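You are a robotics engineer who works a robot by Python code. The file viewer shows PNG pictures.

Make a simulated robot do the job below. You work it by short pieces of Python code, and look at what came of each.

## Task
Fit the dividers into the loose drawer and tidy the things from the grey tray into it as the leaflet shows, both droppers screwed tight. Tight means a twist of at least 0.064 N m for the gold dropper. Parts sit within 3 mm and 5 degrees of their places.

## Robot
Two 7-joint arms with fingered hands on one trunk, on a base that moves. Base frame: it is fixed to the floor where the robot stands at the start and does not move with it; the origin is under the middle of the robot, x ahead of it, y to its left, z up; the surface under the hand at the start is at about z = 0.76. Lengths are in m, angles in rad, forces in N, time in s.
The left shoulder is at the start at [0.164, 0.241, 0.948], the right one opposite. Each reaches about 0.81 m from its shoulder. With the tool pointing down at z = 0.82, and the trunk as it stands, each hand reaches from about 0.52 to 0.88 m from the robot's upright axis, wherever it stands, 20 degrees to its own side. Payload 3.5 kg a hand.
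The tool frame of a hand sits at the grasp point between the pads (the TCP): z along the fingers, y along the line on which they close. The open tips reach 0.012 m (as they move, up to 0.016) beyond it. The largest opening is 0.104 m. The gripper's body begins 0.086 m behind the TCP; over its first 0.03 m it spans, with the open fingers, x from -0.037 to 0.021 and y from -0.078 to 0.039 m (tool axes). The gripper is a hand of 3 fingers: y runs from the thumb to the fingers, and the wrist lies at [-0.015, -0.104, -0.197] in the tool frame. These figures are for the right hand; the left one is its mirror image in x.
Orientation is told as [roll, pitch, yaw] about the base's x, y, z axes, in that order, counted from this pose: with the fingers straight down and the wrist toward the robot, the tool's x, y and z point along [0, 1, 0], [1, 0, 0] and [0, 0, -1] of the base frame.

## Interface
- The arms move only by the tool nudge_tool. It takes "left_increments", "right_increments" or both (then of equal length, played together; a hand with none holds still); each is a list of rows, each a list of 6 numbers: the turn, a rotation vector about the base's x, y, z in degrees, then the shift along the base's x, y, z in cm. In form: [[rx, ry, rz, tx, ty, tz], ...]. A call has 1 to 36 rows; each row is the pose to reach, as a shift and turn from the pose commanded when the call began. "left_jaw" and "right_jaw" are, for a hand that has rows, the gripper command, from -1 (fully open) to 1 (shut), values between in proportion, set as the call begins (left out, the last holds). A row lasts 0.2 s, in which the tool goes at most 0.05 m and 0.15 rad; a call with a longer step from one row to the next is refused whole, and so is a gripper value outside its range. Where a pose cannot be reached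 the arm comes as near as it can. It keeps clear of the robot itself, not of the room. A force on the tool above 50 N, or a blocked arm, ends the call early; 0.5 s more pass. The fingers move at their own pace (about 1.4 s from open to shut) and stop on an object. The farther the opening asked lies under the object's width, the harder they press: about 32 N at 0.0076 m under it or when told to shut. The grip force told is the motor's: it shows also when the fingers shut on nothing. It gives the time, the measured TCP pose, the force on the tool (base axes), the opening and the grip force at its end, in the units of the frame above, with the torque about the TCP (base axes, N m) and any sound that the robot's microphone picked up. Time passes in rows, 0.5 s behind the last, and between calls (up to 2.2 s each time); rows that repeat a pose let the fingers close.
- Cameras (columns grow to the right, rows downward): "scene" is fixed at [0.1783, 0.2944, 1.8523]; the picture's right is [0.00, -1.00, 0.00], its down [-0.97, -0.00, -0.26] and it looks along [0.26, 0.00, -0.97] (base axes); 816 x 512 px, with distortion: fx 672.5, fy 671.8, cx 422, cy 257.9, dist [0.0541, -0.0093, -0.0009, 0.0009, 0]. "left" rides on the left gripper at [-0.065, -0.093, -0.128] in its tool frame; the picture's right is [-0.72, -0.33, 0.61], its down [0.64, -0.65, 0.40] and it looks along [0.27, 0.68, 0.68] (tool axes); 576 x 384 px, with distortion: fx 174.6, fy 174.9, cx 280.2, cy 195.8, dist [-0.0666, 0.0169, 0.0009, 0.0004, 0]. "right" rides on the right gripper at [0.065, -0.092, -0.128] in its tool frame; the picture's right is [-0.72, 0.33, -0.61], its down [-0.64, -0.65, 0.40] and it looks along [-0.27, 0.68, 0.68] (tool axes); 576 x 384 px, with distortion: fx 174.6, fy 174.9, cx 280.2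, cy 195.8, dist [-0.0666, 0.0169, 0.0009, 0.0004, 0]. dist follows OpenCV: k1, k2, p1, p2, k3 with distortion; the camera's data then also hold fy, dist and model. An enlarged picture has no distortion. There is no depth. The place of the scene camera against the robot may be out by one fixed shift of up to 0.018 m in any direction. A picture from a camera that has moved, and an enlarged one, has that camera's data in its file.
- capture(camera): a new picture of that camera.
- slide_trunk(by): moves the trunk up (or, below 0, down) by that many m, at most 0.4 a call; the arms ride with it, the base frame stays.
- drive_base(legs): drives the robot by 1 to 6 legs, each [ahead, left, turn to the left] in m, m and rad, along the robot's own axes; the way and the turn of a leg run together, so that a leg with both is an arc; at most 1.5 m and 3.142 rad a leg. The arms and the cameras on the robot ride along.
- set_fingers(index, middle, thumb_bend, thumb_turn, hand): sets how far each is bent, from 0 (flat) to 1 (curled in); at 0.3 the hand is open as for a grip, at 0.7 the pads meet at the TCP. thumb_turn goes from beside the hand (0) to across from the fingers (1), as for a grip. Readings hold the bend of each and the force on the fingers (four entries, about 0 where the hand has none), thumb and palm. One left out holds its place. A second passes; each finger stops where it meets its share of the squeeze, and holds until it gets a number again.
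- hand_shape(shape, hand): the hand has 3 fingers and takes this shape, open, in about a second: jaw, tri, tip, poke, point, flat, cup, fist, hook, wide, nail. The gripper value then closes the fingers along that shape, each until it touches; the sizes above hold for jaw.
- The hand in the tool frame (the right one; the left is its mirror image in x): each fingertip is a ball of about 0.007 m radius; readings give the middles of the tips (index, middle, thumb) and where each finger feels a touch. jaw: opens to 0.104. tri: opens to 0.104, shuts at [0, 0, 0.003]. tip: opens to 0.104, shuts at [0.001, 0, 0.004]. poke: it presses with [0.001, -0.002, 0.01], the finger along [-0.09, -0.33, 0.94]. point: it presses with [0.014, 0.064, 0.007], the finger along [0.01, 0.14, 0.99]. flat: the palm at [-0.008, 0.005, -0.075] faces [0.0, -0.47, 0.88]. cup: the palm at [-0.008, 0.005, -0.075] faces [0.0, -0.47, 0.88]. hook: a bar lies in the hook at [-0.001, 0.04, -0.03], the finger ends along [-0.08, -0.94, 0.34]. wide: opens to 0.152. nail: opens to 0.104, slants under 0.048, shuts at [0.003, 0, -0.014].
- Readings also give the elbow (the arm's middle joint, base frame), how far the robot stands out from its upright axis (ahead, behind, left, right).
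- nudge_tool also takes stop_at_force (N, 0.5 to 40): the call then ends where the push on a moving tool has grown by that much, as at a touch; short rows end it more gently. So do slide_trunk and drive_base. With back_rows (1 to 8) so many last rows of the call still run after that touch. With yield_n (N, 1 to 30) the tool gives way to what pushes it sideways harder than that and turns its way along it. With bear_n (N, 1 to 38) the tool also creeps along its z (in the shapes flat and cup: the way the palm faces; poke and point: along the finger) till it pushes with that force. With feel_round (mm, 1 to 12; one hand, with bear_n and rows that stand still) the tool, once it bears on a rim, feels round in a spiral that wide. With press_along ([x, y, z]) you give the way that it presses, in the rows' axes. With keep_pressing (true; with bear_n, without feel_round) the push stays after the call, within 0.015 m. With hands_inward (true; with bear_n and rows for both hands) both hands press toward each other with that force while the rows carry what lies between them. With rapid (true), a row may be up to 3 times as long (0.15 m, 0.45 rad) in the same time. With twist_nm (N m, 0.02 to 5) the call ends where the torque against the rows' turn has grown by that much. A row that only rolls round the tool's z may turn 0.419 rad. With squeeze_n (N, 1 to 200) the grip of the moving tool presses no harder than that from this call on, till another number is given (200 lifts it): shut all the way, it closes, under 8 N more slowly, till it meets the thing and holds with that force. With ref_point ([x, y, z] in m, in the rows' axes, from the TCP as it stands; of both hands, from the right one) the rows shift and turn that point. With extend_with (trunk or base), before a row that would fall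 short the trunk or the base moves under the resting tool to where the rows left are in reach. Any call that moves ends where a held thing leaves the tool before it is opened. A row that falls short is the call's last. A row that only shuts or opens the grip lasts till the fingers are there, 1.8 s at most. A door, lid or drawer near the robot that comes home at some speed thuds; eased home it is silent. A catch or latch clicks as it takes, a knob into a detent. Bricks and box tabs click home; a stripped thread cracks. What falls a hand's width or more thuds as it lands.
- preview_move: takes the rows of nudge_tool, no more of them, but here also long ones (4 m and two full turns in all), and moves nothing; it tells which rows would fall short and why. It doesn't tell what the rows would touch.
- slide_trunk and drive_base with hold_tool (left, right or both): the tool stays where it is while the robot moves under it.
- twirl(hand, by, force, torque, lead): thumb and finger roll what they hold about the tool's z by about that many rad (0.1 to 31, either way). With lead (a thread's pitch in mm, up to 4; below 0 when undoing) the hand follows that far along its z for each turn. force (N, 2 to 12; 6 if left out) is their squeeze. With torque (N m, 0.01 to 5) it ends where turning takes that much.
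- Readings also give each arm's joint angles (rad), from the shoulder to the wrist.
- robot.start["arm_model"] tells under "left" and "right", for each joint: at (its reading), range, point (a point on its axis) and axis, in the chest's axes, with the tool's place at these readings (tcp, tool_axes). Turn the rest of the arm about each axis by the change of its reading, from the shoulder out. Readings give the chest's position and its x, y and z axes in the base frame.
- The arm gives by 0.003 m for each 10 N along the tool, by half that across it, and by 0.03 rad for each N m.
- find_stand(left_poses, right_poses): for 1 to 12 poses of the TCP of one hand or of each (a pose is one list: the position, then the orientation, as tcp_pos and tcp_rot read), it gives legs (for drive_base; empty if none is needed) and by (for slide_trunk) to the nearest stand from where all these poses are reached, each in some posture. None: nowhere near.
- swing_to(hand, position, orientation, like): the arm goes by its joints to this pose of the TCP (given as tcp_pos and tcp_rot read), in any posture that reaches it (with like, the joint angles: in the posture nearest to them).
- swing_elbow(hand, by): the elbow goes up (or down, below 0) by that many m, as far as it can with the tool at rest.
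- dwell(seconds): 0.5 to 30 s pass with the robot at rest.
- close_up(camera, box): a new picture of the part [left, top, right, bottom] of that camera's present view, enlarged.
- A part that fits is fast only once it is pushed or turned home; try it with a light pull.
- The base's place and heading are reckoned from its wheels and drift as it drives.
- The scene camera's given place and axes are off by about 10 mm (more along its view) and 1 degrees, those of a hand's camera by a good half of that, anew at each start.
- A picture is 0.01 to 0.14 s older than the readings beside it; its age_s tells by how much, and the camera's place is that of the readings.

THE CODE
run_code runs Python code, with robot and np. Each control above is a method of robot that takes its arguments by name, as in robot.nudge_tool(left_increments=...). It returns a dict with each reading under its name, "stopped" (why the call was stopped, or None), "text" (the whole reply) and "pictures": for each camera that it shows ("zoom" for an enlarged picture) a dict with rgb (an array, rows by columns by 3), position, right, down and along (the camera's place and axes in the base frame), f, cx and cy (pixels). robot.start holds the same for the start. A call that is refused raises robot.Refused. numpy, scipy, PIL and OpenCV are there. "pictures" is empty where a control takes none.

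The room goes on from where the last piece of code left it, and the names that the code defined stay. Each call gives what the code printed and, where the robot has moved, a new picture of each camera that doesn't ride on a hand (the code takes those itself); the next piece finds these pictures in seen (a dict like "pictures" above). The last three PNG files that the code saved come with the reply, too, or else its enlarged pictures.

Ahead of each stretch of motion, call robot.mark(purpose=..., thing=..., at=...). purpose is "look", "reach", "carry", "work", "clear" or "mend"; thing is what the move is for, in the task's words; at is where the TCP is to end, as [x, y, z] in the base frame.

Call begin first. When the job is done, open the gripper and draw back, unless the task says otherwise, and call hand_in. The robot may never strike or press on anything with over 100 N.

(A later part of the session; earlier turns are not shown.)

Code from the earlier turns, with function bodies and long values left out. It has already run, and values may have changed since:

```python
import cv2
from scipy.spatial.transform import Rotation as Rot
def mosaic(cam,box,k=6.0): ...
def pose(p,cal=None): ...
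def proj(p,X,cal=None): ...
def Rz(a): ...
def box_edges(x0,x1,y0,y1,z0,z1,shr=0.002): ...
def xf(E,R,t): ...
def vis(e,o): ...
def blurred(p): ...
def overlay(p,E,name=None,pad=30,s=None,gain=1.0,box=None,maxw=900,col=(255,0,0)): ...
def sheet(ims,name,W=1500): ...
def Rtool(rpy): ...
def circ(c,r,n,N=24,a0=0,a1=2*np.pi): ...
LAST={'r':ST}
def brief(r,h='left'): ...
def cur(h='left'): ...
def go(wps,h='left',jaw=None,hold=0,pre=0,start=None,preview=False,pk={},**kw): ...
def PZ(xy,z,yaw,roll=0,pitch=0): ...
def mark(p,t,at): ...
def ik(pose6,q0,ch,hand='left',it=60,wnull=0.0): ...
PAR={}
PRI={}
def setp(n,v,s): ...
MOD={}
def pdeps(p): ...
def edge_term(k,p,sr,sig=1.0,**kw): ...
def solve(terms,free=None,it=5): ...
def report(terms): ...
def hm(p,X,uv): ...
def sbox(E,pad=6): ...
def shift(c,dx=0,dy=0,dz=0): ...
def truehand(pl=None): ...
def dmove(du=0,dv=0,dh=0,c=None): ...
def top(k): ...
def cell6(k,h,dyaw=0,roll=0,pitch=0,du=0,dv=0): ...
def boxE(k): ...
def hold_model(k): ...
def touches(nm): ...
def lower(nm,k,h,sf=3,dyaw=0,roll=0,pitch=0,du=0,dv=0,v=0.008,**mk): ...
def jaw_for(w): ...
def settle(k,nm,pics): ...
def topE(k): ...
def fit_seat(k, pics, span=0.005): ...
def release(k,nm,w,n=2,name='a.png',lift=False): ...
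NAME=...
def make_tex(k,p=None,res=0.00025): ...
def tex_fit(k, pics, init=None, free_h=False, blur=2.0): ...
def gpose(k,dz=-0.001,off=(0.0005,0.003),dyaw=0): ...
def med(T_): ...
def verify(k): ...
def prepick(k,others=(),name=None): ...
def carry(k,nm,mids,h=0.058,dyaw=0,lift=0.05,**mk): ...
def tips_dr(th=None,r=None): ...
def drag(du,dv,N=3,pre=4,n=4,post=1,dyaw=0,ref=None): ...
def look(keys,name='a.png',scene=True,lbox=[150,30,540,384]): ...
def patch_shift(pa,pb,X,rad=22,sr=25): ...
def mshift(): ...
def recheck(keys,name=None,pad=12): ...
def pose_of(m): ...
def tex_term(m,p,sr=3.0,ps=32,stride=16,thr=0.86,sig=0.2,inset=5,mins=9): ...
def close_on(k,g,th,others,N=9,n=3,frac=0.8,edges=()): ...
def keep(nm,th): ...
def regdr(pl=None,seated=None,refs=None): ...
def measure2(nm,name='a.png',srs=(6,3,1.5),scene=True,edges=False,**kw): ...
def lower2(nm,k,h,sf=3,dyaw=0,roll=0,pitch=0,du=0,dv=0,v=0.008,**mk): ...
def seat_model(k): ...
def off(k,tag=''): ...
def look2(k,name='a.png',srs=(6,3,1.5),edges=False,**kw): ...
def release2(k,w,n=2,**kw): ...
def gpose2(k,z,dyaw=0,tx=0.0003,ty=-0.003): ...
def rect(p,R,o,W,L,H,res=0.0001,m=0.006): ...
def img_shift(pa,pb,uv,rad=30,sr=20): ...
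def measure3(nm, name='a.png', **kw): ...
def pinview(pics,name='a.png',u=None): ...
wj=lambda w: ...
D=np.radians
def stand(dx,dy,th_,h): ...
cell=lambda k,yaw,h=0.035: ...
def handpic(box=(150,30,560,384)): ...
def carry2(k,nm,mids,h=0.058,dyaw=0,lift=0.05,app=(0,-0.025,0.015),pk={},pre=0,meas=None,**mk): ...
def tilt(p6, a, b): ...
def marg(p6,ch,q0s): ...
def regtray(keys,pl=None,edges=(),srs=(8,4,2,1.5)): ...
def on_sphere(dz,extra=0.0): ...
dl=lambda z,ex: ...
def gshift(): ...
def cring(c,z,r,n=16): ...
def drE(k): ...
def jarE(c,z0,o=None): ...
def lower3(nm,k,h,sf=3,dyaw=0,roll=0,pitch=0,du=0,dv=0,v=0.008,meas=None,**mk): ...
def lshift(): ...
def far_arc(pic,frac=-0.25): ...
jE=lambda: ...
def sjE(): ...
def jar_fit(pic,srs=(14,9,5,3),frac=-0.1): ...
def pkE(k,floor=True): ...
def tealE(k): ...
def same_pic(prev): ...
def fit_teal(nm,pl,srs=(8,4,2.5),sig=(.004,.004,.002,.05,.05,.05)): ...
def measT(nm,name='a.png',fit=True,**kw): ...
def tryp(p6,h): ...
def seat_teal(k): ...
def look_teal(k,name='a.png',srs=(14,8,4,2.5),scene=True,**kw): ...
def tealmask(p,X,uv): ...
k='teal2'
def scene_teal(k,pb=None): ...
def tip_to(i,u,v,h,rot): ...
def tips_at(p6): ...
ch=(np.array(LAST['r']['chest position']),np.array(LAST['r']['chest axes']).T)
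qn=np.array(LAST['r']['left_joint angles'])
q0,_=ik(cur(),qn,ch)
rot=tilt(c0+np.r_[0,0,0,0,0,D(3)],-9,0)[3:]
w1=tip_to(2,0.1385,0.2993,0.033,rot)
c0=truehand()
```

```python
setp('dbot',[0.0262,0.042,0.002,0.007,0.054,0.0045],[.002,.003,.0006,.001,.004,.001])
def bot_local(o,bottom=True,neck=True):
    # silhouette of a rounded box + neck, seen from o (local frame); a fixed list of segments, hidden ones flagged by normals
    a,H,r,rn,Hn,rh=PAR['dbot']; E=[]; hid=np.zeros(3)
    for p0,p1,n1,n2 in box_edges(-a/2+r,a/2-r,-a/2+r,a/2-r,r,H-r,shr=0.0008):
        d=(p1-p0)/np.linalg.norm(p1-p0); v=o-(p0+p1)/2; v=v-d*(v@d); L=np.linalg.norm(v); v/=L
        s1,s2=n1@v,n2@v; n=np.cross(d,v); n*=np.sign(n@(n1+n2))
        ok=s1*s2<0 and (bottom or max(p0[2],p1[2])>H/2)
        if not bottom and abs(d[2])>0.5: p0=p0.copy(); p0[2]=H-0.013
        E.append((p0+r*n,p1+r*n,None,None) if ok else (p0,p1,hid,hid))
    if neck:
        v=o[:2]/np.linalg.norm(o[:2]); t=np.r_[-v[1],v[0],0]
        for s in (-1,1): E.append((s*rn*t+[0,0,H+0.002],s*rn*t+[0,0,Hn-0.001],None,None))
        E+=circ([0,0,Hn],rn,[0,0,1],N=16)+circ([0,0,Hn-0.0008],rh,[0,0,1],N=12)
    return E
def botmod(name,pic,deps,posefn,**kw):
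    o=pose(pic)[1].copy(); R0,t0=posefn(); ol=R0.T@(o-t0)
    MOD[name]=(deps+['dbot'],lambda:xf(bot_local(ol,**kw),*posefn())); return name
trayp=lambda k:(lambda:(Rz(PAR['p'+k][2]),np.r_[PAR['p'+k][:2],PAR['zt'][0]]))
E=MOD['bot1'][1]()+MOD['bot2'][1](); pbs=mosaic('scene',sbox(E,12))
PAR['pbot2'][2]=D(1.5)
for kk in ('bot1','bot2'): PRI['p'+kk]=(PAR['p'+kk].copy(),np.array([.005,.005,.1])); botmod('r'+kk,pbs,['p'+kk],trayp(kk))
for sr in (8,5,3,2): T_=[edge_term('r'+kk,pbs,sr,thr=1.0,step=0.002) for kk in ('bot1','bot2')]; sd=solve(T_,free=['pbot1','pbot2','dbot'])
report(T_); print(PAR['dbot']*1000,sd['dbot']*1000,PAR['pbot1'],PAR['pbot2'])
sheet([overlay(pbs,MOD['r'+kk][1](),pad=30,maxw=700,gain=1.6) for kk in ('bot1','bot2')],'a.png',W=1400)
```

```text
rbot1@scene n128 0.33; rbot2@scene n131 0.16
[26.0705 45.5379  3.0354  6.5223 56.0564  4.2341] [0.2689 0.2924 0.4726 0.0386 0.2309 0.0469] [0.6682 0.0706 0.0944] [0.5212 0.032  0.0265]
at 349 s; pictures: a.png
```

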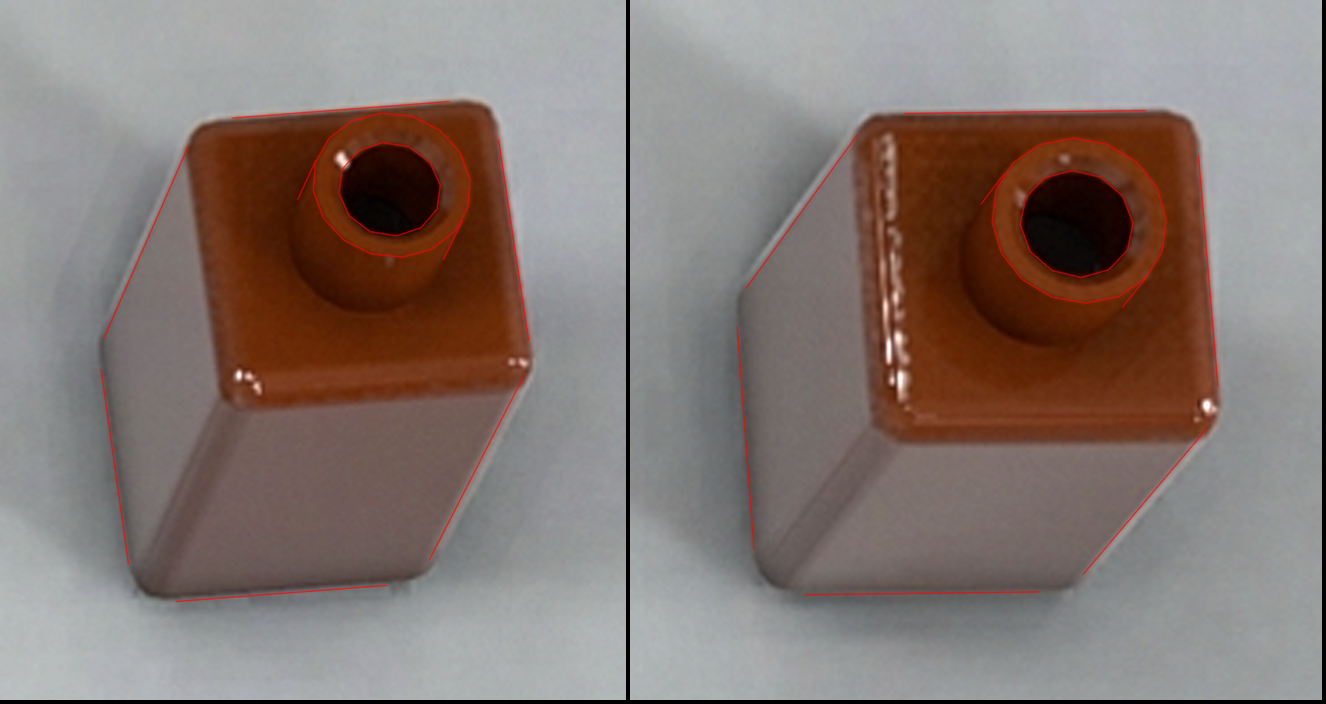

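```python
P_={}
for b in ('bot1','bot2'):
    for y in (10,25,40): P_['%s %d'%(b,y)]=PZ(PAR['p'+b][:2],0.824,D(y))
for d_ in ('dr1','dr2'):
    for y in (-15,0,15,25): P_['%s %d'%(d_,y)]=PZ(PAR['p'+d_][:2],0.817,D(y))
for kk in ('teal1','teal2'):
    for y in (25,40,55): P_['cell %s %d'%(kk,y)]=cell(kk,y,0.058); 
    P_['cellup %s 40'%kk]=cell(kk,40,0.11)
for n_,p6 in P_.items():
    print('%-16s'%n_,' | '.join('%5.2f %s'%((lambda o:(o[0],'q4 %.2f q6 %.2f'%(o[1][3],o[1][5]) if o[1] is not None else ' -  '))(tryp(p6,h))) for h in (0.225,0.19,0.17)))
```

```text
bot1 10           0.98 q4 1.46 q6 -0.93 |  0.93 q4 1.58 q6 -1.02 |  0.86 q4 1.65 q6 -1.07
bot1 25           0.88 q4 1.44 q6 -1.12 |  0.83 q4 1.57 q6 -1.18 |  0.81 q4 1.63 q6 -1.20
bot1 40           0.75 q4 1.37 q6 -1.22 |  0.69 q4 1.51 q6 -1.28 |  0.67 q4 1.57 q6 -1.33
bot2 10           0.40 q4 2.11 q6 -1.23 |  0.29 q4 2.23 q6 -1.30 |  0.23 q4 2.29 q6 -1.34
bot2 25           0.42 q4 2.09 q6 -1.45 |  0.31 q4 2.20 q6 -1.53 |  0.25 q4 2.26 q6 -1.57
bot2 40           0.48 q4 2.03 q6 -1.52 |  0.37 q4 2.15 q6 -1.60 |  0.31 q4 2.21 q6 -1.68
dr1 -15           0.34 q4 0.38 q6 -0.66 |  0.74 q4 0.78 q6 -0.64 |  0.87 q4 0.90 q6 -0.78
dr1 0             0.50 q4 0.53 q6 -0.69 |  0.81 q4 0.85 q6 -0.81 |  0.93 q4 0.96 q6 -0.87
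dr1 15            0.45 q4 0.48 q6 -0.77 |  0.79 q4 0.82 q6 -0.91 |  0.91 q4 0.94 q6 -1.02
dr1 25            0.25 q4 0.28 q6 -0.84 |  0.72 q4 0.75 q6 -0.99 |  0.85 q4 0.88 q6 -1.12
dr2 -15          -0.13 q4 0.38 q6 -0.59 |  0.61 q4 0.64 q6 -0.66 |  0.76 q4 0.80 q6 -0.72
dr2 0            -0.05 q4 0.16 q6 -0.65 |  0.66 q4 0.69 q6 -0.76 |  0.80 q4 0.84 q6 -0.84
dr2 15           -0.14 q4 0.33 q6 -0.75 |  0.59 q4 0.62 q6 -0.90 |  0.75 q4 0.78 q6 -0.97
dr2 25           -0.21 q4 0.40 q6 -0.86 |  0.44 q4 0.47 q6 -1.00 |  0.65 q4 0.69 q6 -1.08
cell teal1 25     0.81 q4 1.11 q6 -0.39 |  0.88 q4 1.22 q6 -0.49 |  0.83 q4 1.27 q6 -0.55
cell teal1 40     0.81 q4 1.20 q6 -0.52 |  0.88 q4 1.31 q6 -0.62 |  0.83 q4 1.35 q6 -0.67
cell teal1 55     0.83 q4 1.23 q6 -0.72 |  0.89 q4 1.34 q6 -0.81 |  0.87 q4 1.39 q6 -0.86
cellup teal1 40   0.89 q4 1.29 q6 -0.69 |  0.82 q4 1.37 q6 -0.79 |  0.78 q4 1.40 q6 -0.86
cell teal2 25     0.68 q4 1.55 q6 -0.16 |  0.57 q4 1.63 q6 -0.20 |  0.52 q4 1.66 q6 -0.25
cell teal2 40     0.67 q4 1.63 q6 -0.47 |  0.57 q4 1.71 q6 -0.52 |  0.51 q4 1.75 q6 -0.55
cell teal2 55     0.71 q4 1.68 q6 -0.70 |  0.60 q4 1.76 q6 -0.76 |  0.55 q4 1.79 q6 -0.80
cellup teal2 40   0.57 q4 1.71 q6 -0.61 |  0.48 q4 1.77 q6 -0.68 |  0.44 q4 1.79 q6 -0.72
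at 349 s; pictures: none, as the robot has not moved
```

```python
def neckpose(k,yaw,dz=0,tx=0.002,ty=0.0):
    T=Rtool([0,0,yaw]); return PZ(PAR['p'+k][:2]-(T@[tx,ty,0])[:2],PAR['zt'][0]+PAR['dbot'][4]+dz,yaw)
k='bot1'; c0=truehand(); g=neckpose(k,D(38)); hv=shift(g,dz=0.022)
w0=dmove(0.001,0,0.012,c0); w1=dmove(0,0.004,0.05,c0); w1[3:]=[0,D(-3),D(20)]
wps=[(w0,0.012),w1,shift(g,dx=-0.025,dy=0.04,dz=0.05),hv]
rr=go(wps+[g],start=c0,preview=True,pk=dict(blend=0.04))
if 'every row' in rr['text']:
    mark('reach','bottle',g)
    r=go(wps,start=c0,jaw=jaw_for(0.03),pk=dict(blend=0.04))
    pl=handpic(); PB1=pl; botmod('h'+k,pl,['p'+k],trayp(k))
    overlay(pl,MOD['h'+k][1](),'a.png',pad=200,maxw=1000,gain=1.5); print(r['left_fingertips'])
```

```text
17 rows: every row is in reach

16 rows t 353.3 stop None | pos [0.6683, 0.0728, 0.8455] rot [ 0.34  0.29 38.1 ] F [-0.4, -0.7, 0.1] M [0.04, 0.02, 0.01] w 0.0299 gf 0.0 ff [0.1, 0.0, 0.1, 0.0, 0.1, 0.0]
    left joints allow a turn about the tool's z of: [1.92, -1.047]
    off target mm [-1.1  3.7 -0.6] deg [0.34 0.29 0.1 ] q [1.316, 0.833, -1.377, 1.381, 0.677, -1.361, 1.546]
[[-0.0063, 0.0219, 0.0036], [0.0106, 0.0214, 0.0034], [-0.0004, -0.0229, 0.0032]]
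at 353 s; pictures: scene, a.png
```

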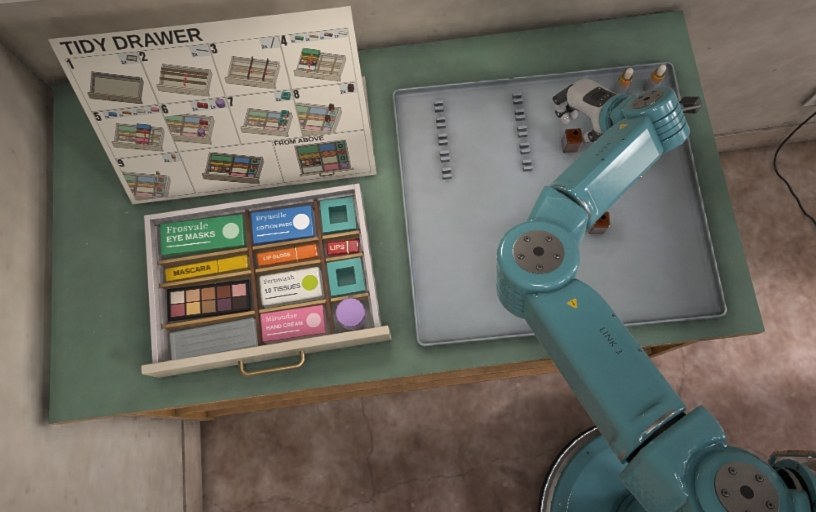

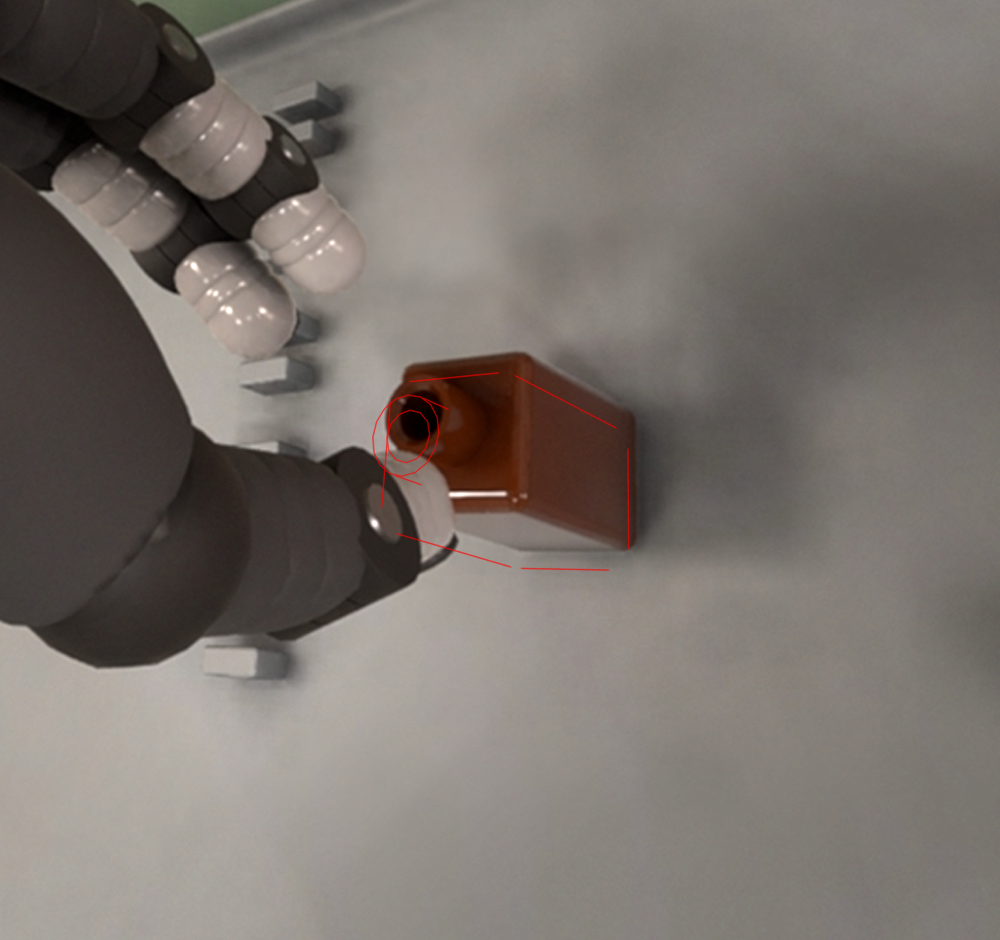

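```python
def brown(p,X,uv,r=10):
    u,v=np.round(uv).astype(int); w=p['rgb'][max(0,v-r):v+r+1,max(0,u-r):u+r+1].reshape(-1,3).astype(float)
    return ((w[:,0]>w[:,1]*1.5)&(w[:,0]>25)).mean()>0.12
a=pl['adjn']; botmod('hbot2',pl,['pbot2'],trayp('bot2'))
PRI[a]=(PRI[a][0],np.array([.003,.003,.004,.003,.003,.002]))
print(proj(pl,np.array([np.r_[PAR['pbot2'][:2],0.79]])),pl['rgb'].shape)
for sr in (22,14,8,5): T_=[edge_term('h'+kk,pl,sr,thr=1.2,step=0.002,mask=(lambda p,X,uv:brown(p,X,uv,max(8,sr)))) for kk in ('bot1','bot2')]; solve(T_,free=[a])
report(T_); print((truehand(pl)-cur())*1000)
for sr in (5,3,2.5):
    T_=[edge_term('h'+kk,pl,sr,thr=1.2,step=0.002,mask=brown) for kk in ('bot1','bot2')]+[edge_term('r'+kk,pbs,sr,thr=1.0,step=0.002,mask=brown) for kk in ('bot1','bot2')]; sd=solve(T_,free=[a,'dbot','pbot1','pbot2'])
report(T_); print((truehand(pl)-cur())*1000); print(PAR['dbot']*1000,sd['dbot']*1000,PAR['pbot1'],PAR['pbot2'])
sheet([overlay(pl,MOD['hbot1'][1](),pad=60,maxw=700,gain=1.8),overlay(pl,MOD['hbot2'][1](),pad=60,maxw=600,gain=1.8)]+[overlay(pbs,MOD['r'+kk][1](),pad=30,maxw=600,gain=1.6) for kk in ('bot1','bot2')],'a.png',W=1400)
```

```text
[[ 668.0964 1520.3608]] (1323, 1533, 3)
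hbot1@a156 n102 0.24
[-0.3815 -3.3871  2.6098 -3.2835  0.1812 -0.6611]
hbot1@a156 n103 0.21; rbot1@scene n83 0.20; rbot2@scene n90 0.17
[ 0.0227 -3.2649  1.3074 -3.2495 -1.5811 -0.1854]
[25.7137 44.672   2.272   6.519  55.2543  4.2392] [0.2748 0.5135 0.4923 0.0335 0.4795 0.039 ] [0.6685 0.0704 0.0965] [0.5215 0.0317 0.0251]
at 353 s; pictures: a.png
```

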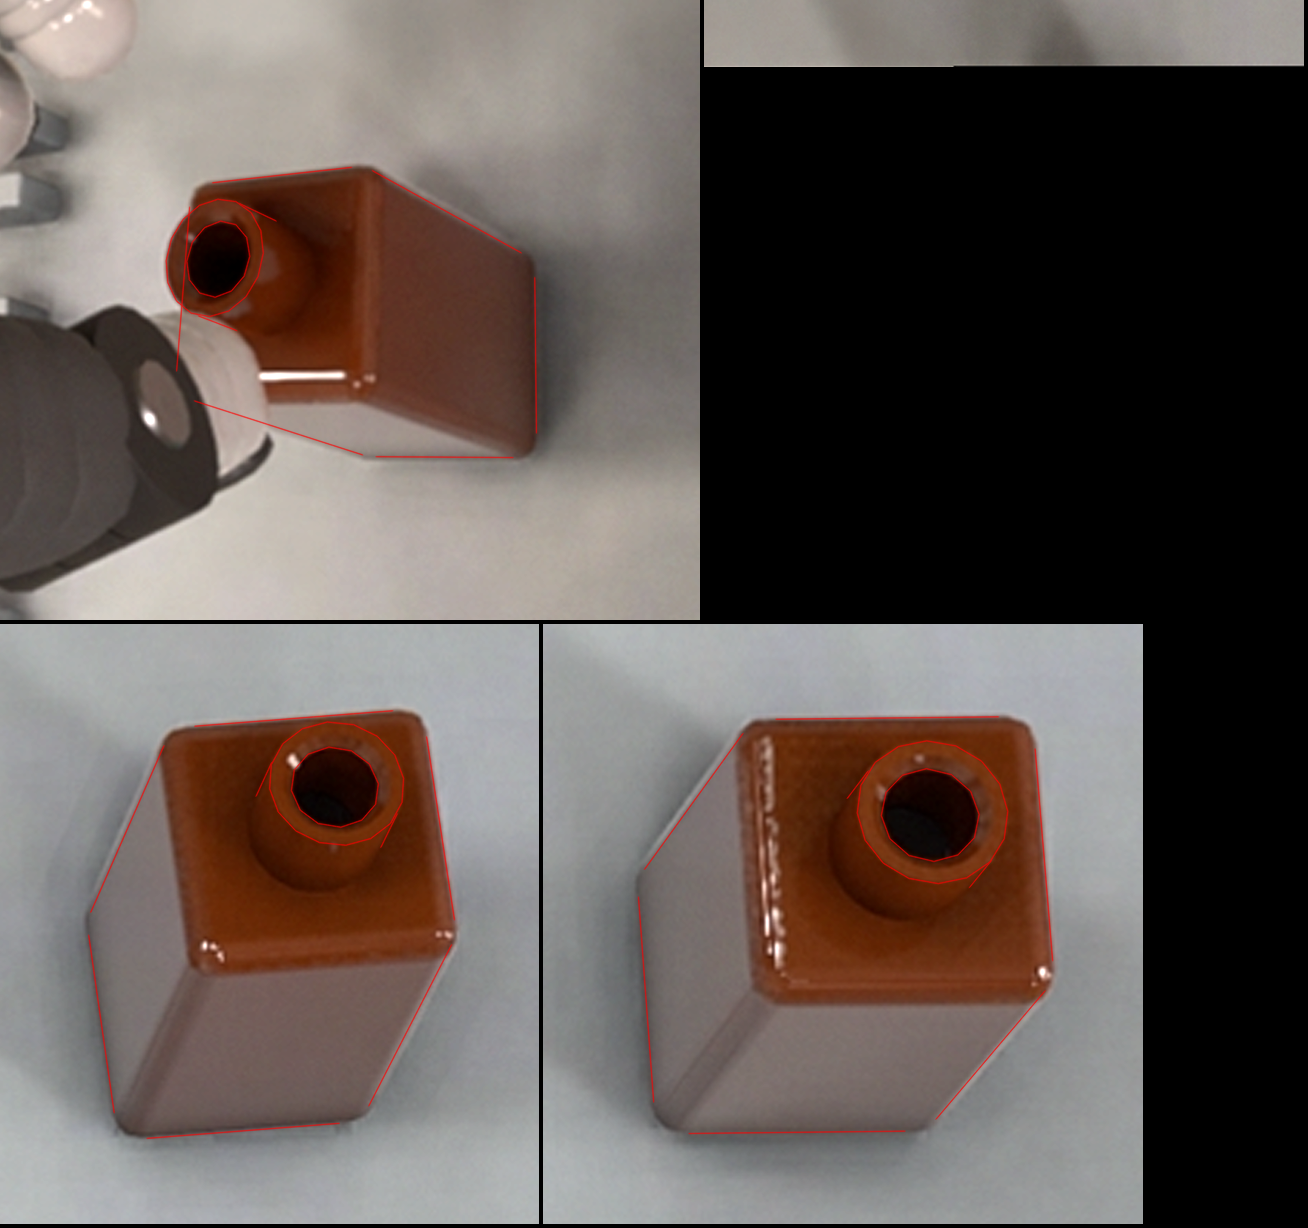

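```python
def regbot(k,srs=(14,8,4,2.5),pl=None,prev=None):
    pl=pl or handpic(); a=pl['adjn']
    if prev is not None: PAR[a][:]=PAR[prev['adjn']]
    PRI[a]=(PAR[a].copy(),np.array([.003,.003,.004,.003,.003,.0015])); botmod('h'+k,pl,['p'+k],trayp(k))
    for sr in srs: T_=[edge_term('h'+k,pl,sr,thr=1.2,step=0.002,mask=(lambda p,X,uv:brown(p,X,uv,max(8,int(sr))) and hm(p,X,uv)))]; solve(T_,free=[a])
    report(T_); th=truehand(pl); print('  true-read mm',((th-cur())*1000).round(1))
    q=PAR['p'+k]; tp=(np.array(LAST['r']['left_fingertips'])@Rtool(th[3:]).T+th[:3]-np.r_[q[:2],PAR['zt'][0]])@Rz(th[5]); print('  tips rel. bottle (ahead,left,up)',(tp*1000).round(1).tolist())
    return pl,th
g=neckpose(k,D(38),dz=0.0012); c0=truehand(); print(((g-c0)*1000).round(1))
r=go([shift(g,dz=0.012),shift(g,dz=0.001)],start=c0,jaw=jaw_for(0.022),pk=dict(v=0.012,blend=0.004,vend=0.002),stop_at_force=2.5)
pl,th=regbot(k,prev=PB1); PB2=pl; print(((g-th)*1000).round(1))
overlay(pl,MOD['h'+k][1](),'a.png',pad=160,maxw=900,gain=1.6);
```

```text
[  1.4  -0.7 -22.4  -2.8  -3.4  -1.6]
3 rows t 354.7 stop None | pos [0.67, 0.0719, 0.8232] rot [-0.06 -0.11 37.99] F [0.4, 0.6, 0.3] M [0.03, 0.0, -0.01] w 0.0217 gf 0.0 ff [0.0, 0.1, 0.0, 0.0, 0.0, 0.0]
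    left joints allow a turn about the tool's z of: [1.047, -0.873]
    off target mm [ 0.3  3.1 -2.3] deg [-0.06 -0.11 -0.01] q [1.276, 0.81, -1.382, 1.34, 0.641, -1.314, 1.571]
hbot1@a157 n11 0.09
  true-read mm [-2.1 -2.7  0.6 -1.8 -2.4  2.1]
  tips rel. bottle (ahead,left,up) [[15.9, -6.4, 52.0], [16.4, 10.2, 50.7], [-18.9, -1.1, 51.7]]
[ 1.8 -0.4  0.7  2.8  4.4 -1.9]
at 355 s; pictures: scene, a.png
```

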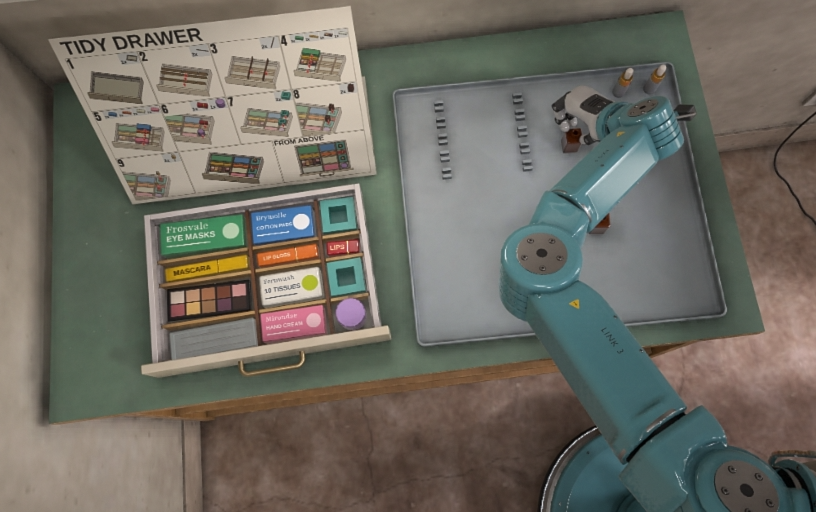

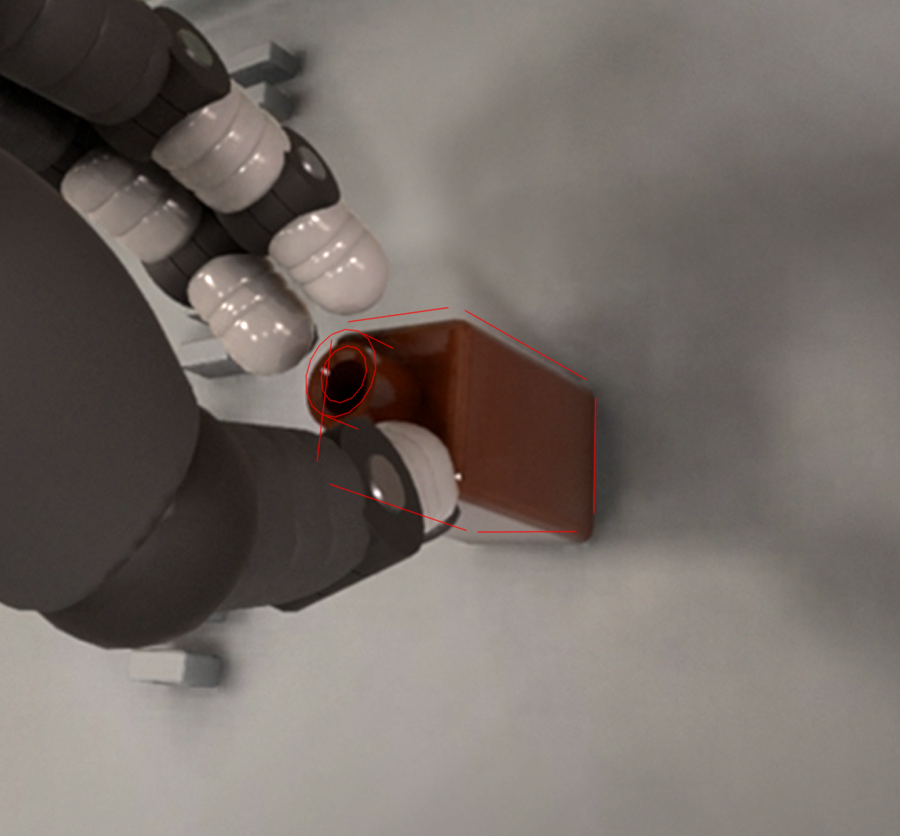

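```python
def hm2(p,X,uv):
    if p['cam']!='left': return True
    if '_t2' not in p:
        th=truehand(p); T=np.array(p.get('tips',LAST['r']['left_fingertips']))@Rtool(th[3:]).T+th[:3]; R,o=pose(p)
        p['_t2']=(proj(p,T),p['f']/((T-o)@R[2]))
    U,s=p['_t2']; d=uv-U[2]
    if np.hypot(*d)<0.0115*s[2] or (d[0]<0 and abs(d[1])<0.0115*s[2]+0.15*abs(d[0])): return False
    for i in (0,1):
        d=uv-U[i]; t=max(0,d@np.array([-0.7,-0.7]))
        if np.hypot(*(d-t*np.array([-0.7,-0.7])))<0.0085*s[i]: return False
    return True
def bmask(sr): return lambda p,X,uv:brown(p,X,uv,max(8,int(sr))) and hm2(p,X,uv)
def regbot(k,srs=(14,8,4,2.5),pl=None,prev=None):
    pl=pl or handpic(); a=pl['adjn']
    if prev is not None: PAR[a][:]=PAR[prev['adjn']]
    PRI[a]=(PAR[a].copy(),np.array([.003,.003,.004,.003,.003,.0015])); botmod('h'+k,pl,['p'+k],trayp(k))
    for sr in srs: T_=[edge_term('h'+k,pl,sr,thr=1.2,step=0.002,mask=bmask(sr))]; solve(T_,free=[a])
    report(T_); th=truehand(pl); print('  true-read mm',((th-cur())*1000).round(1))
    q=PAR['p'+k]; tp=(np.array(LAST['r']['left_fingertips'])@Rtool(th[3:]).T+th[:3]-np.r_[q[:2],PAR['zt'][0]])@Rz(th[5]); print('  tips rel. bottle (ahead,left,up)',(tp*1000).round(1).tolist())
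    return pl,th
pl,th=regbot(k,pl=PB2,prev=PB1); print(((g-th)*1000).round(1)); print(pl['_t2'])
overlay(pl,MOD['h'+k][1](),'a.png',pad=160,maxw=900,gain=1.6);
```

```text
hbot1@a157 n35 0.42
  true-read mm [-4.3 -3.4  1.6 -2.1 -2.3  2.5]
  tips rel. bottle (ahead,left,up) [[13.7, -5.6, 53.0], [14.2, 11.0, 51.8], [-21.1, -0.3, 52.8]]
[ 4.   0.3 -0.4  3.1  4.3 -2.3]
(array([[496.3725, 685.0943],
       [459.4816, 718.8981],
       [526.4513, 794.1893]]), array([3373.4886, 3273.1359, 3847.3468]))
at 355 s; pictures: a.png
```

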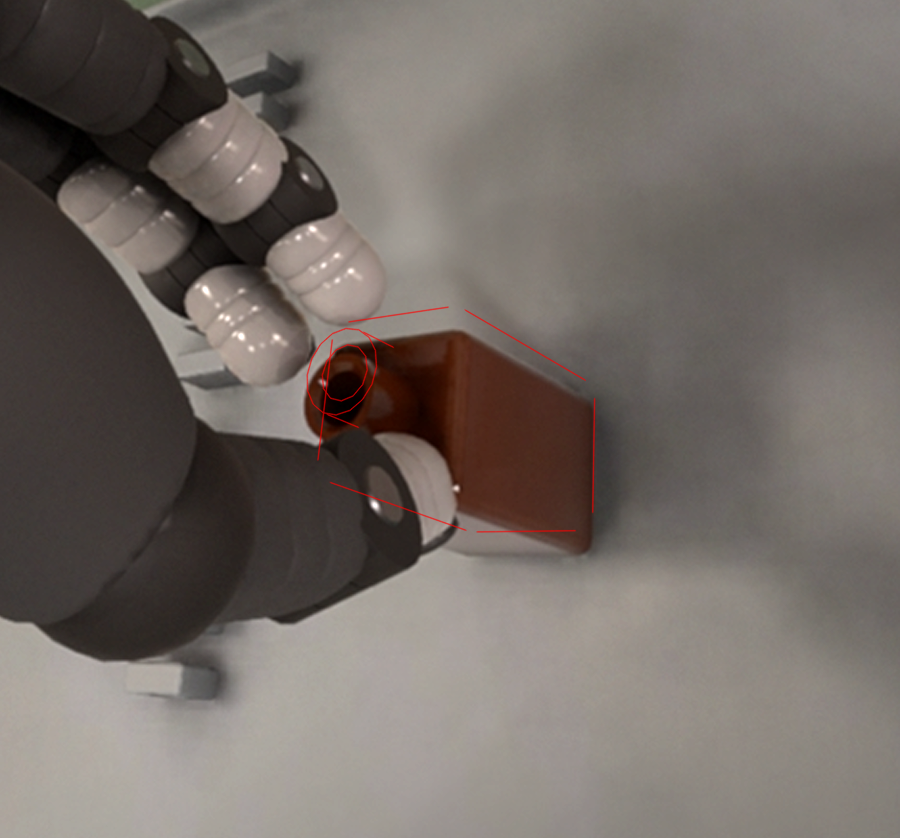

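```python
def coarse(m,p,R=24,mask=hm2):
    # best picture shift of the model's edges
    im=blurred(p).astype(np.float32); gx=cv2.Sobel(im,cv2.CV_32F,1,0); gy=cv2.Sobel(im,cv2.CV_32F,0,1); o=pose(p)[1]; U=[];N=[]
    for e in MOD[m][1]():
        if not vis(e,o): continue
        n=max(1,int(np.linalg.norm(e[1]-e[0])/0.0015)); P=e[0]+((np.arange(n)+.5)/n)[:,None]*(e[1]-e[0]); uv=proj(p,P); d=proj(p,P+(e[1]-e[0])*1e-3)-uv; d/=np.linalg.norm(d,axis=1)[:,None]
        for i in range(n):
            if mask(p,P[i],uv[i]): U.append(uv[i]); N.append([-d[i,1],d[i,0]])
    U=np.round(U).astype(int); N=np.array(N); S=np.zeros((2*R+1,2*R+1)); H,W=im.shape[:2]
    for (u,v),n in zip(U,N):
        if R<=u<W-R and R<=v<H-R: S+=np.sqrt(np.linalg.norm(gx[v-R:v+R+1,u-R:u+R+1]*n[0]+gy[v-R:v+R+1,u-R:u+R+1]*n[1],axis=2))
    j,i=np.unravel_index(S.argmax(),S.shape); return np.array([i-R,j-R]),S.max()/S.mean()
def shift_term(m,p,d):
    P0=np.array([e[0] for e in MOD[m][1]()]); Q=proj(p,P0)+d
    return dict(deps=MOD[m][0]+pdeps(p),f=lambda:((proj(p,np.array([e[0] for e in MOD[m][1]()]))-Q).ravel())/4,c=100,name='shift',sig=4)
def regbot(k,srs=(5,3,2.5),pl=None,prev=None):
    pl=pl or handpic(); a=pl['adjn']
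    if prev is not None: PAR[a][:]=PAR[prev['adjn']]
    PRI[a]=(PAR[a].copy(),np.array([.003,.003,.004,.003,.003,.0015])); m=botmod('h'+k,pl,['p'+k],trayp(k)); pl.pop('_t2',None)
    d,sc=coarse(m,pl); print('  coarse',d,round(sc,2)); solve([shift_term(m,pl,d)],free=[a]); botmod(m,pl,['p'+k],trayp(k))
    for sr in srs: T_=[edge_term(m,pl,sr,thr=1.2,step=0.002,mask=hm2)]; solve(T_,free=[a])
    report(T_); th=truehand(pl); print('  true-read mm',((th-cur())*1000).round(1))
    q=PAR['p'+k]; tp=(np.array(LAST['r']['left_fingertips'])@Rtool(th[3:]).T+th[:3]-np.r_[q[:2],PAR['zt'][0]])@Rz(th[5]); print('  tips rel. bottle (ahead,left,up)',(tp*1000).round(1).tolist())
    return pl,th
pl,th=regbot(k,pl=PB2,prev=PB1); print(((g-th)*1000).round(1))
overlay(pl,MOD['h'+k][1](),'a.png',pad=160,maxw=900,gain=1.6);
```

```text
  coarse [-3 10] 2.26
hbot1@a157 n73 0.29
  true-read mm [-0.6 -3.4  2.2 -0.5 -1.8  1.3]
  tips rel. bottle (ahead,left,up) [[16.6, -7.9, 53.6], [17.1, 8.7, 52.4], [-18.2, -2.6, 53.4]]
[ 0.3  0.3 -1.   1.5  3.8 -1.1]
at 355 s; pictures: a.png
```

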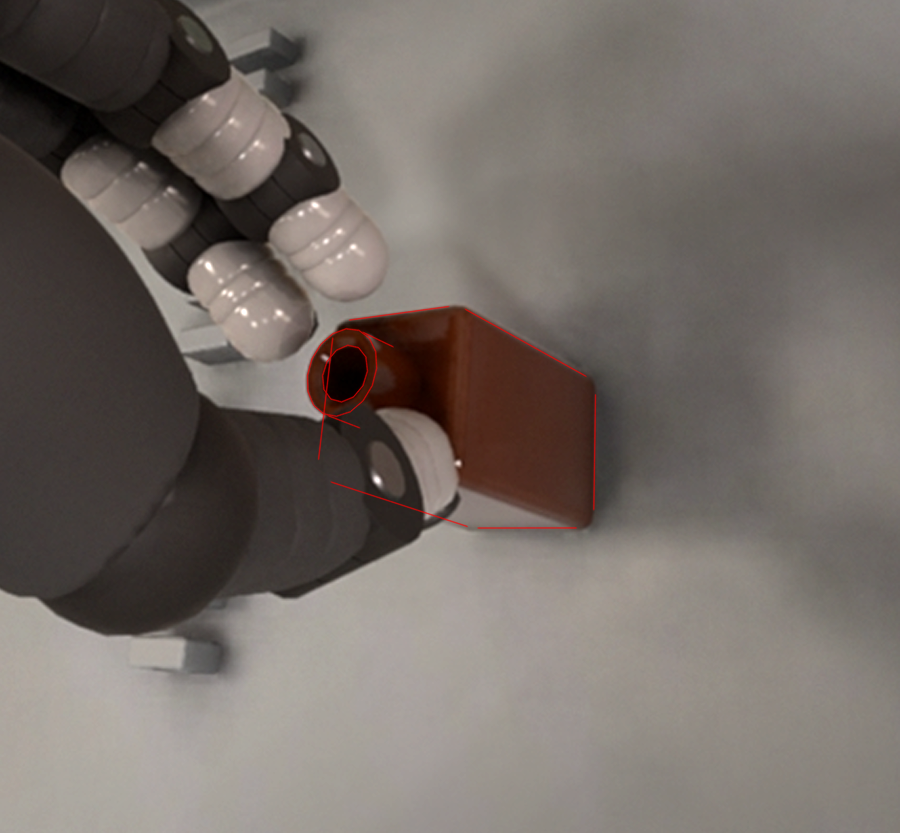

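```python
def fposefn(nm): return lambda:(Rot.from_euler('xyz',PAR[nm][3:]).as_matrix(),PAR[nm][:3])
def fit_bot(nm,pics,srs=(6,4,2.5),sig=(.004,.004,.002,.06,.06,.15),co=True,**kw):
    pl=pics[0]; PRI[nm]=(PAR[nm].copy(),np.array(sig)); pl.pop('_t2',None); m=botmod(nm,pl,[nm],fposefn(nm),**kw)
    if co: d,sc=coarse(m,pl,R=14); print('  coarse',d,round(sc,2)); solve([shift_term(m,pl,d)],free=[nm])
    for sr in srs:
        botmod(nm,pl,[nm],fposefn(nm),**kw); T_=[edge_term(m,pl,sr,thr=1.2,step=0.002,mask=hm2)]
        for p_ in pics[1:]: T_.append(edge_term(botmod(nm+'_s',p_,[nm],fposefn(nm),**kw),p_,sr,thr=1.5,step=0.002,mask=brown))
        sd=solve(T_,free=[nm])
    report(T_); print('  sd',(sd[nm]*1000).round(1))
r=robot.nudge_tool(left_increments=[[0,0,0,0.03,0.03,-0.08]]*4,left_jaw=1.0,squeeze_n=9); brief(r); print(r['left_fingertips'])
pl=same_pic(PB2); th=truehand(pl); q=PAR['p'+k]; nm='f'+k; setp(nm,np.r_[q[:2],PAR['zt'][0],0,0,q[2]],[.01]*3+[.2]*3)
fit_bot(nm,[pl]); print('moved',((PAR[nm]-np.r_[q[:2],PAR['zt'][0],0,0,q[2]])*1000).round(1)); keep(nm,th); touches(nm)
overlay(pl,MOD[nm][1](),'a.png',pad=160,maxw=900,gain=1.6);
```

```text
t 356.6 stop None | pos [0.6699, 0.0718, 0.822] rot [ 0.   -0.11 37.99] F [0.9, -0.5, 0.8] M [0.0, -0.01, -0.01] w 0.0062 gf 7.9 ff [3.5, 2.9, 0.0, 0.0, 6.0, 0.0]
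    left_mean force: [0.11, 0.1, 0.16] / left_touch: [[-0.002, 0.0051, 0.0031], [0.0079, 0.0044, 0.0023], [-0.0001, -0.0056, 0.0029]] / right_mean force: [-0.03, 0.04, 0.11] / left joints allow a turn about the tool's z of: [1.047, -0.873]
[[-0.0054, 0.0067, 0.0038], [0.0107, 0.0075, 0.0032], [-0.0004, -0.0108, 0.0027]]
  coarse [11  8] 1.73
fbot1@a158 n50 0.20
  sd [ 0.2  0.8  1.4 27.3 11.5 18.2]
moved [ -2.4  -4.1   0.2  24.1  -8.1 -16.9]
  in hand [-0.3 -4.5 56.2] [  1.32  -0.28 -33.44]
  tips in thing [[12.4, 3.1, 52.3], [4.2, 16.9, 52.6], [-5.0, -2.4, 53.6]] touch [[9.2, 5.0, 53.0], [3.2, 12.9, 53.6], [-0.8, 0.7, 53.3]]
  tips in drawer [[-46.1, 713.7, 49.2], [-39.2, 699.1, 49.8], [-28.2, 717.5, 50.3]]
at 357 s; pictures: scene, a.png
```

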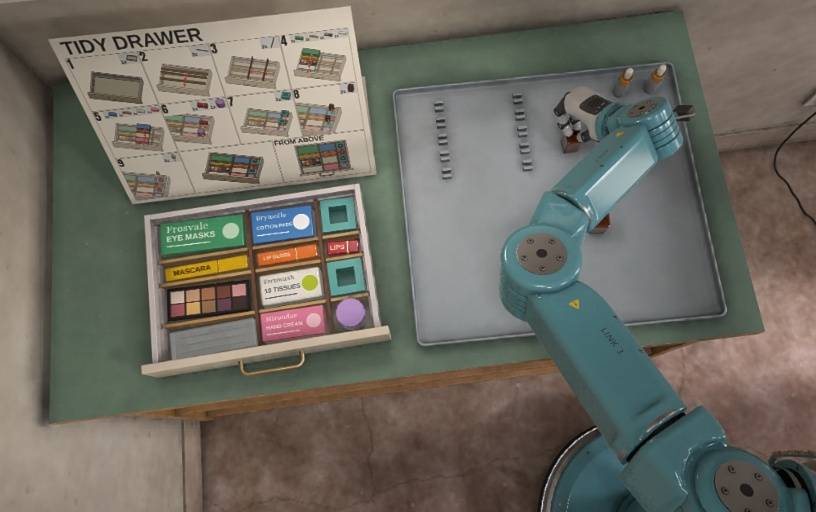

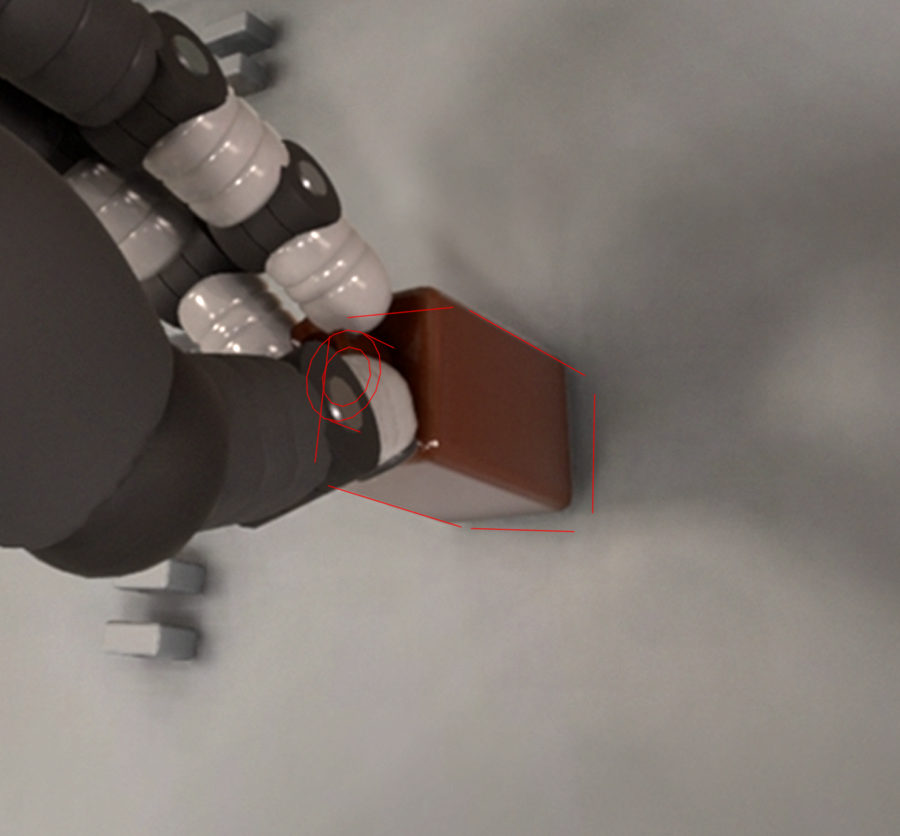

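```python
def touch_centre(r=None):
    T=np.array((r or LAST['r'])['left_touch'],float); A=2*(T[1:,:2]-T[0,:2]); b=(T[1:,:2]**2).sum(1)-(T[0,:2]**2).sum(); c=np.linalg.solve(A,b); return np.r_[c,T[:,2].mean()],np.linalg.norm(T[0,:2]-c)
def axis_term(nm,Xw,sig=0.0008,zl=None,sz=0.002):
    def f():
        R,t=fposefn(nm)(); x=R.T@(Xw-t); return np.r_[x[:2]/sig,(x[2]-zl)/sz] if zl is not None else x[:2]/sig
    return dict(deps=[nm],f=f,c=100,name='touch',sig=1)
def fit_bot(nm,pics,th,ctr,yaws=(0,),srs=(6,4,2.5),sig=(.004,.004,.002,.06,.06,.15),zl=0.053,R=14,**kw):
    pl=pics[0]; pl.pop('_t2',None); p0=PAR[nm].copy(); Xw=th[:3]+Rtool(th[3:])@ctr; out=[]
    for dy in yaws:
        PAR[nm][:]=p0; PAR[nm][5]+=D(dy); m=botmod(nm,pl,[nm],fposefn(nm),**kw); d,sc=coarse(m,pl,R=R); out.append((sc,dy,d))
    sc,dy,d=max(out,key=lambda o:o[0]); print('  coarse',dy,d,round(sc,2))
    PAR[nm][:]=p0; PAR[nm][5]+=D(dy); PRI[nm]=(PAR[nm].copy(),np.array(sig)); m=botmod(nm,pl,[nm],fposefn(nm),**kw); solve([shift_term(m,pl,d)],free=[nm])
    for sr in srs:
        botmod(nm,pl,[nm],fposefn(nm),**kw); T_=[edge_term(m,pl,sr,thr=1.2,step=0.002,mask=hm2),axis_term(nm,Xw,zl=zl)]
        for p_ in pics[1:]: T_.append(edge_term(botmod(nm+'_s',p_,[nm],fposefn(nm),**kw),p_,sr,thr=1.5,step=0.002,mask=brown))
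        sd=solve(T_,free=[nm])
    report(T_); print('  sd',(sd[nm]*1000).round(1))
ctr,rad=touch_centre(); print(ctr,rad)
PAR[nm][:]=np.r_[q[:2],PAR['zt'][0],0,0,q[2]]
fit_bot(nm,[pl],th,ctr,yaws=range(-16,17,4),sig=(.004,.004,.001,.02,.02,.15)); print('moved',((PAR[nm]-np.r_[q[:2],PAR['zt'][0],0,0,q[2]])*1000).round(1)); keep(nm,th); touches(nm)
overlay(pl,MOD[nm][1](),'a.png',pad=160,maxw=900,gain=1.6);
```

```text
[0.0026 0.0004 0.0028] 0.006602422435757045
  coarse 8 [-2  2] 2.18
fbot1@a158 n49 0.31; touch n3 0.10
  sd [ 0.1  0.4  0.7  9.7  7.  13.2]
moved [ -1.2   0.2   0.7   3.9  17.4 109.6]
  in hand [ 2.4 -0.9 55.8] [  0.18   1.19 -26.19]
  tips in thing [[9.1, -3.4, 52.2], [2.7, 11.4, 52.6], [-8.8, -6.7, 52.9]] touch [[6.2, -1.1, 52.8], [1.2, 7.5, 53.5], [-4.3, -4.1, 52.8]]
  tips in drawer [[-46.1, 713.7, 49.2], [-39.2, 699.1, 49.8], [-28.2, 717.5, 50.3]]
at 357 s; pictures: a.png
```

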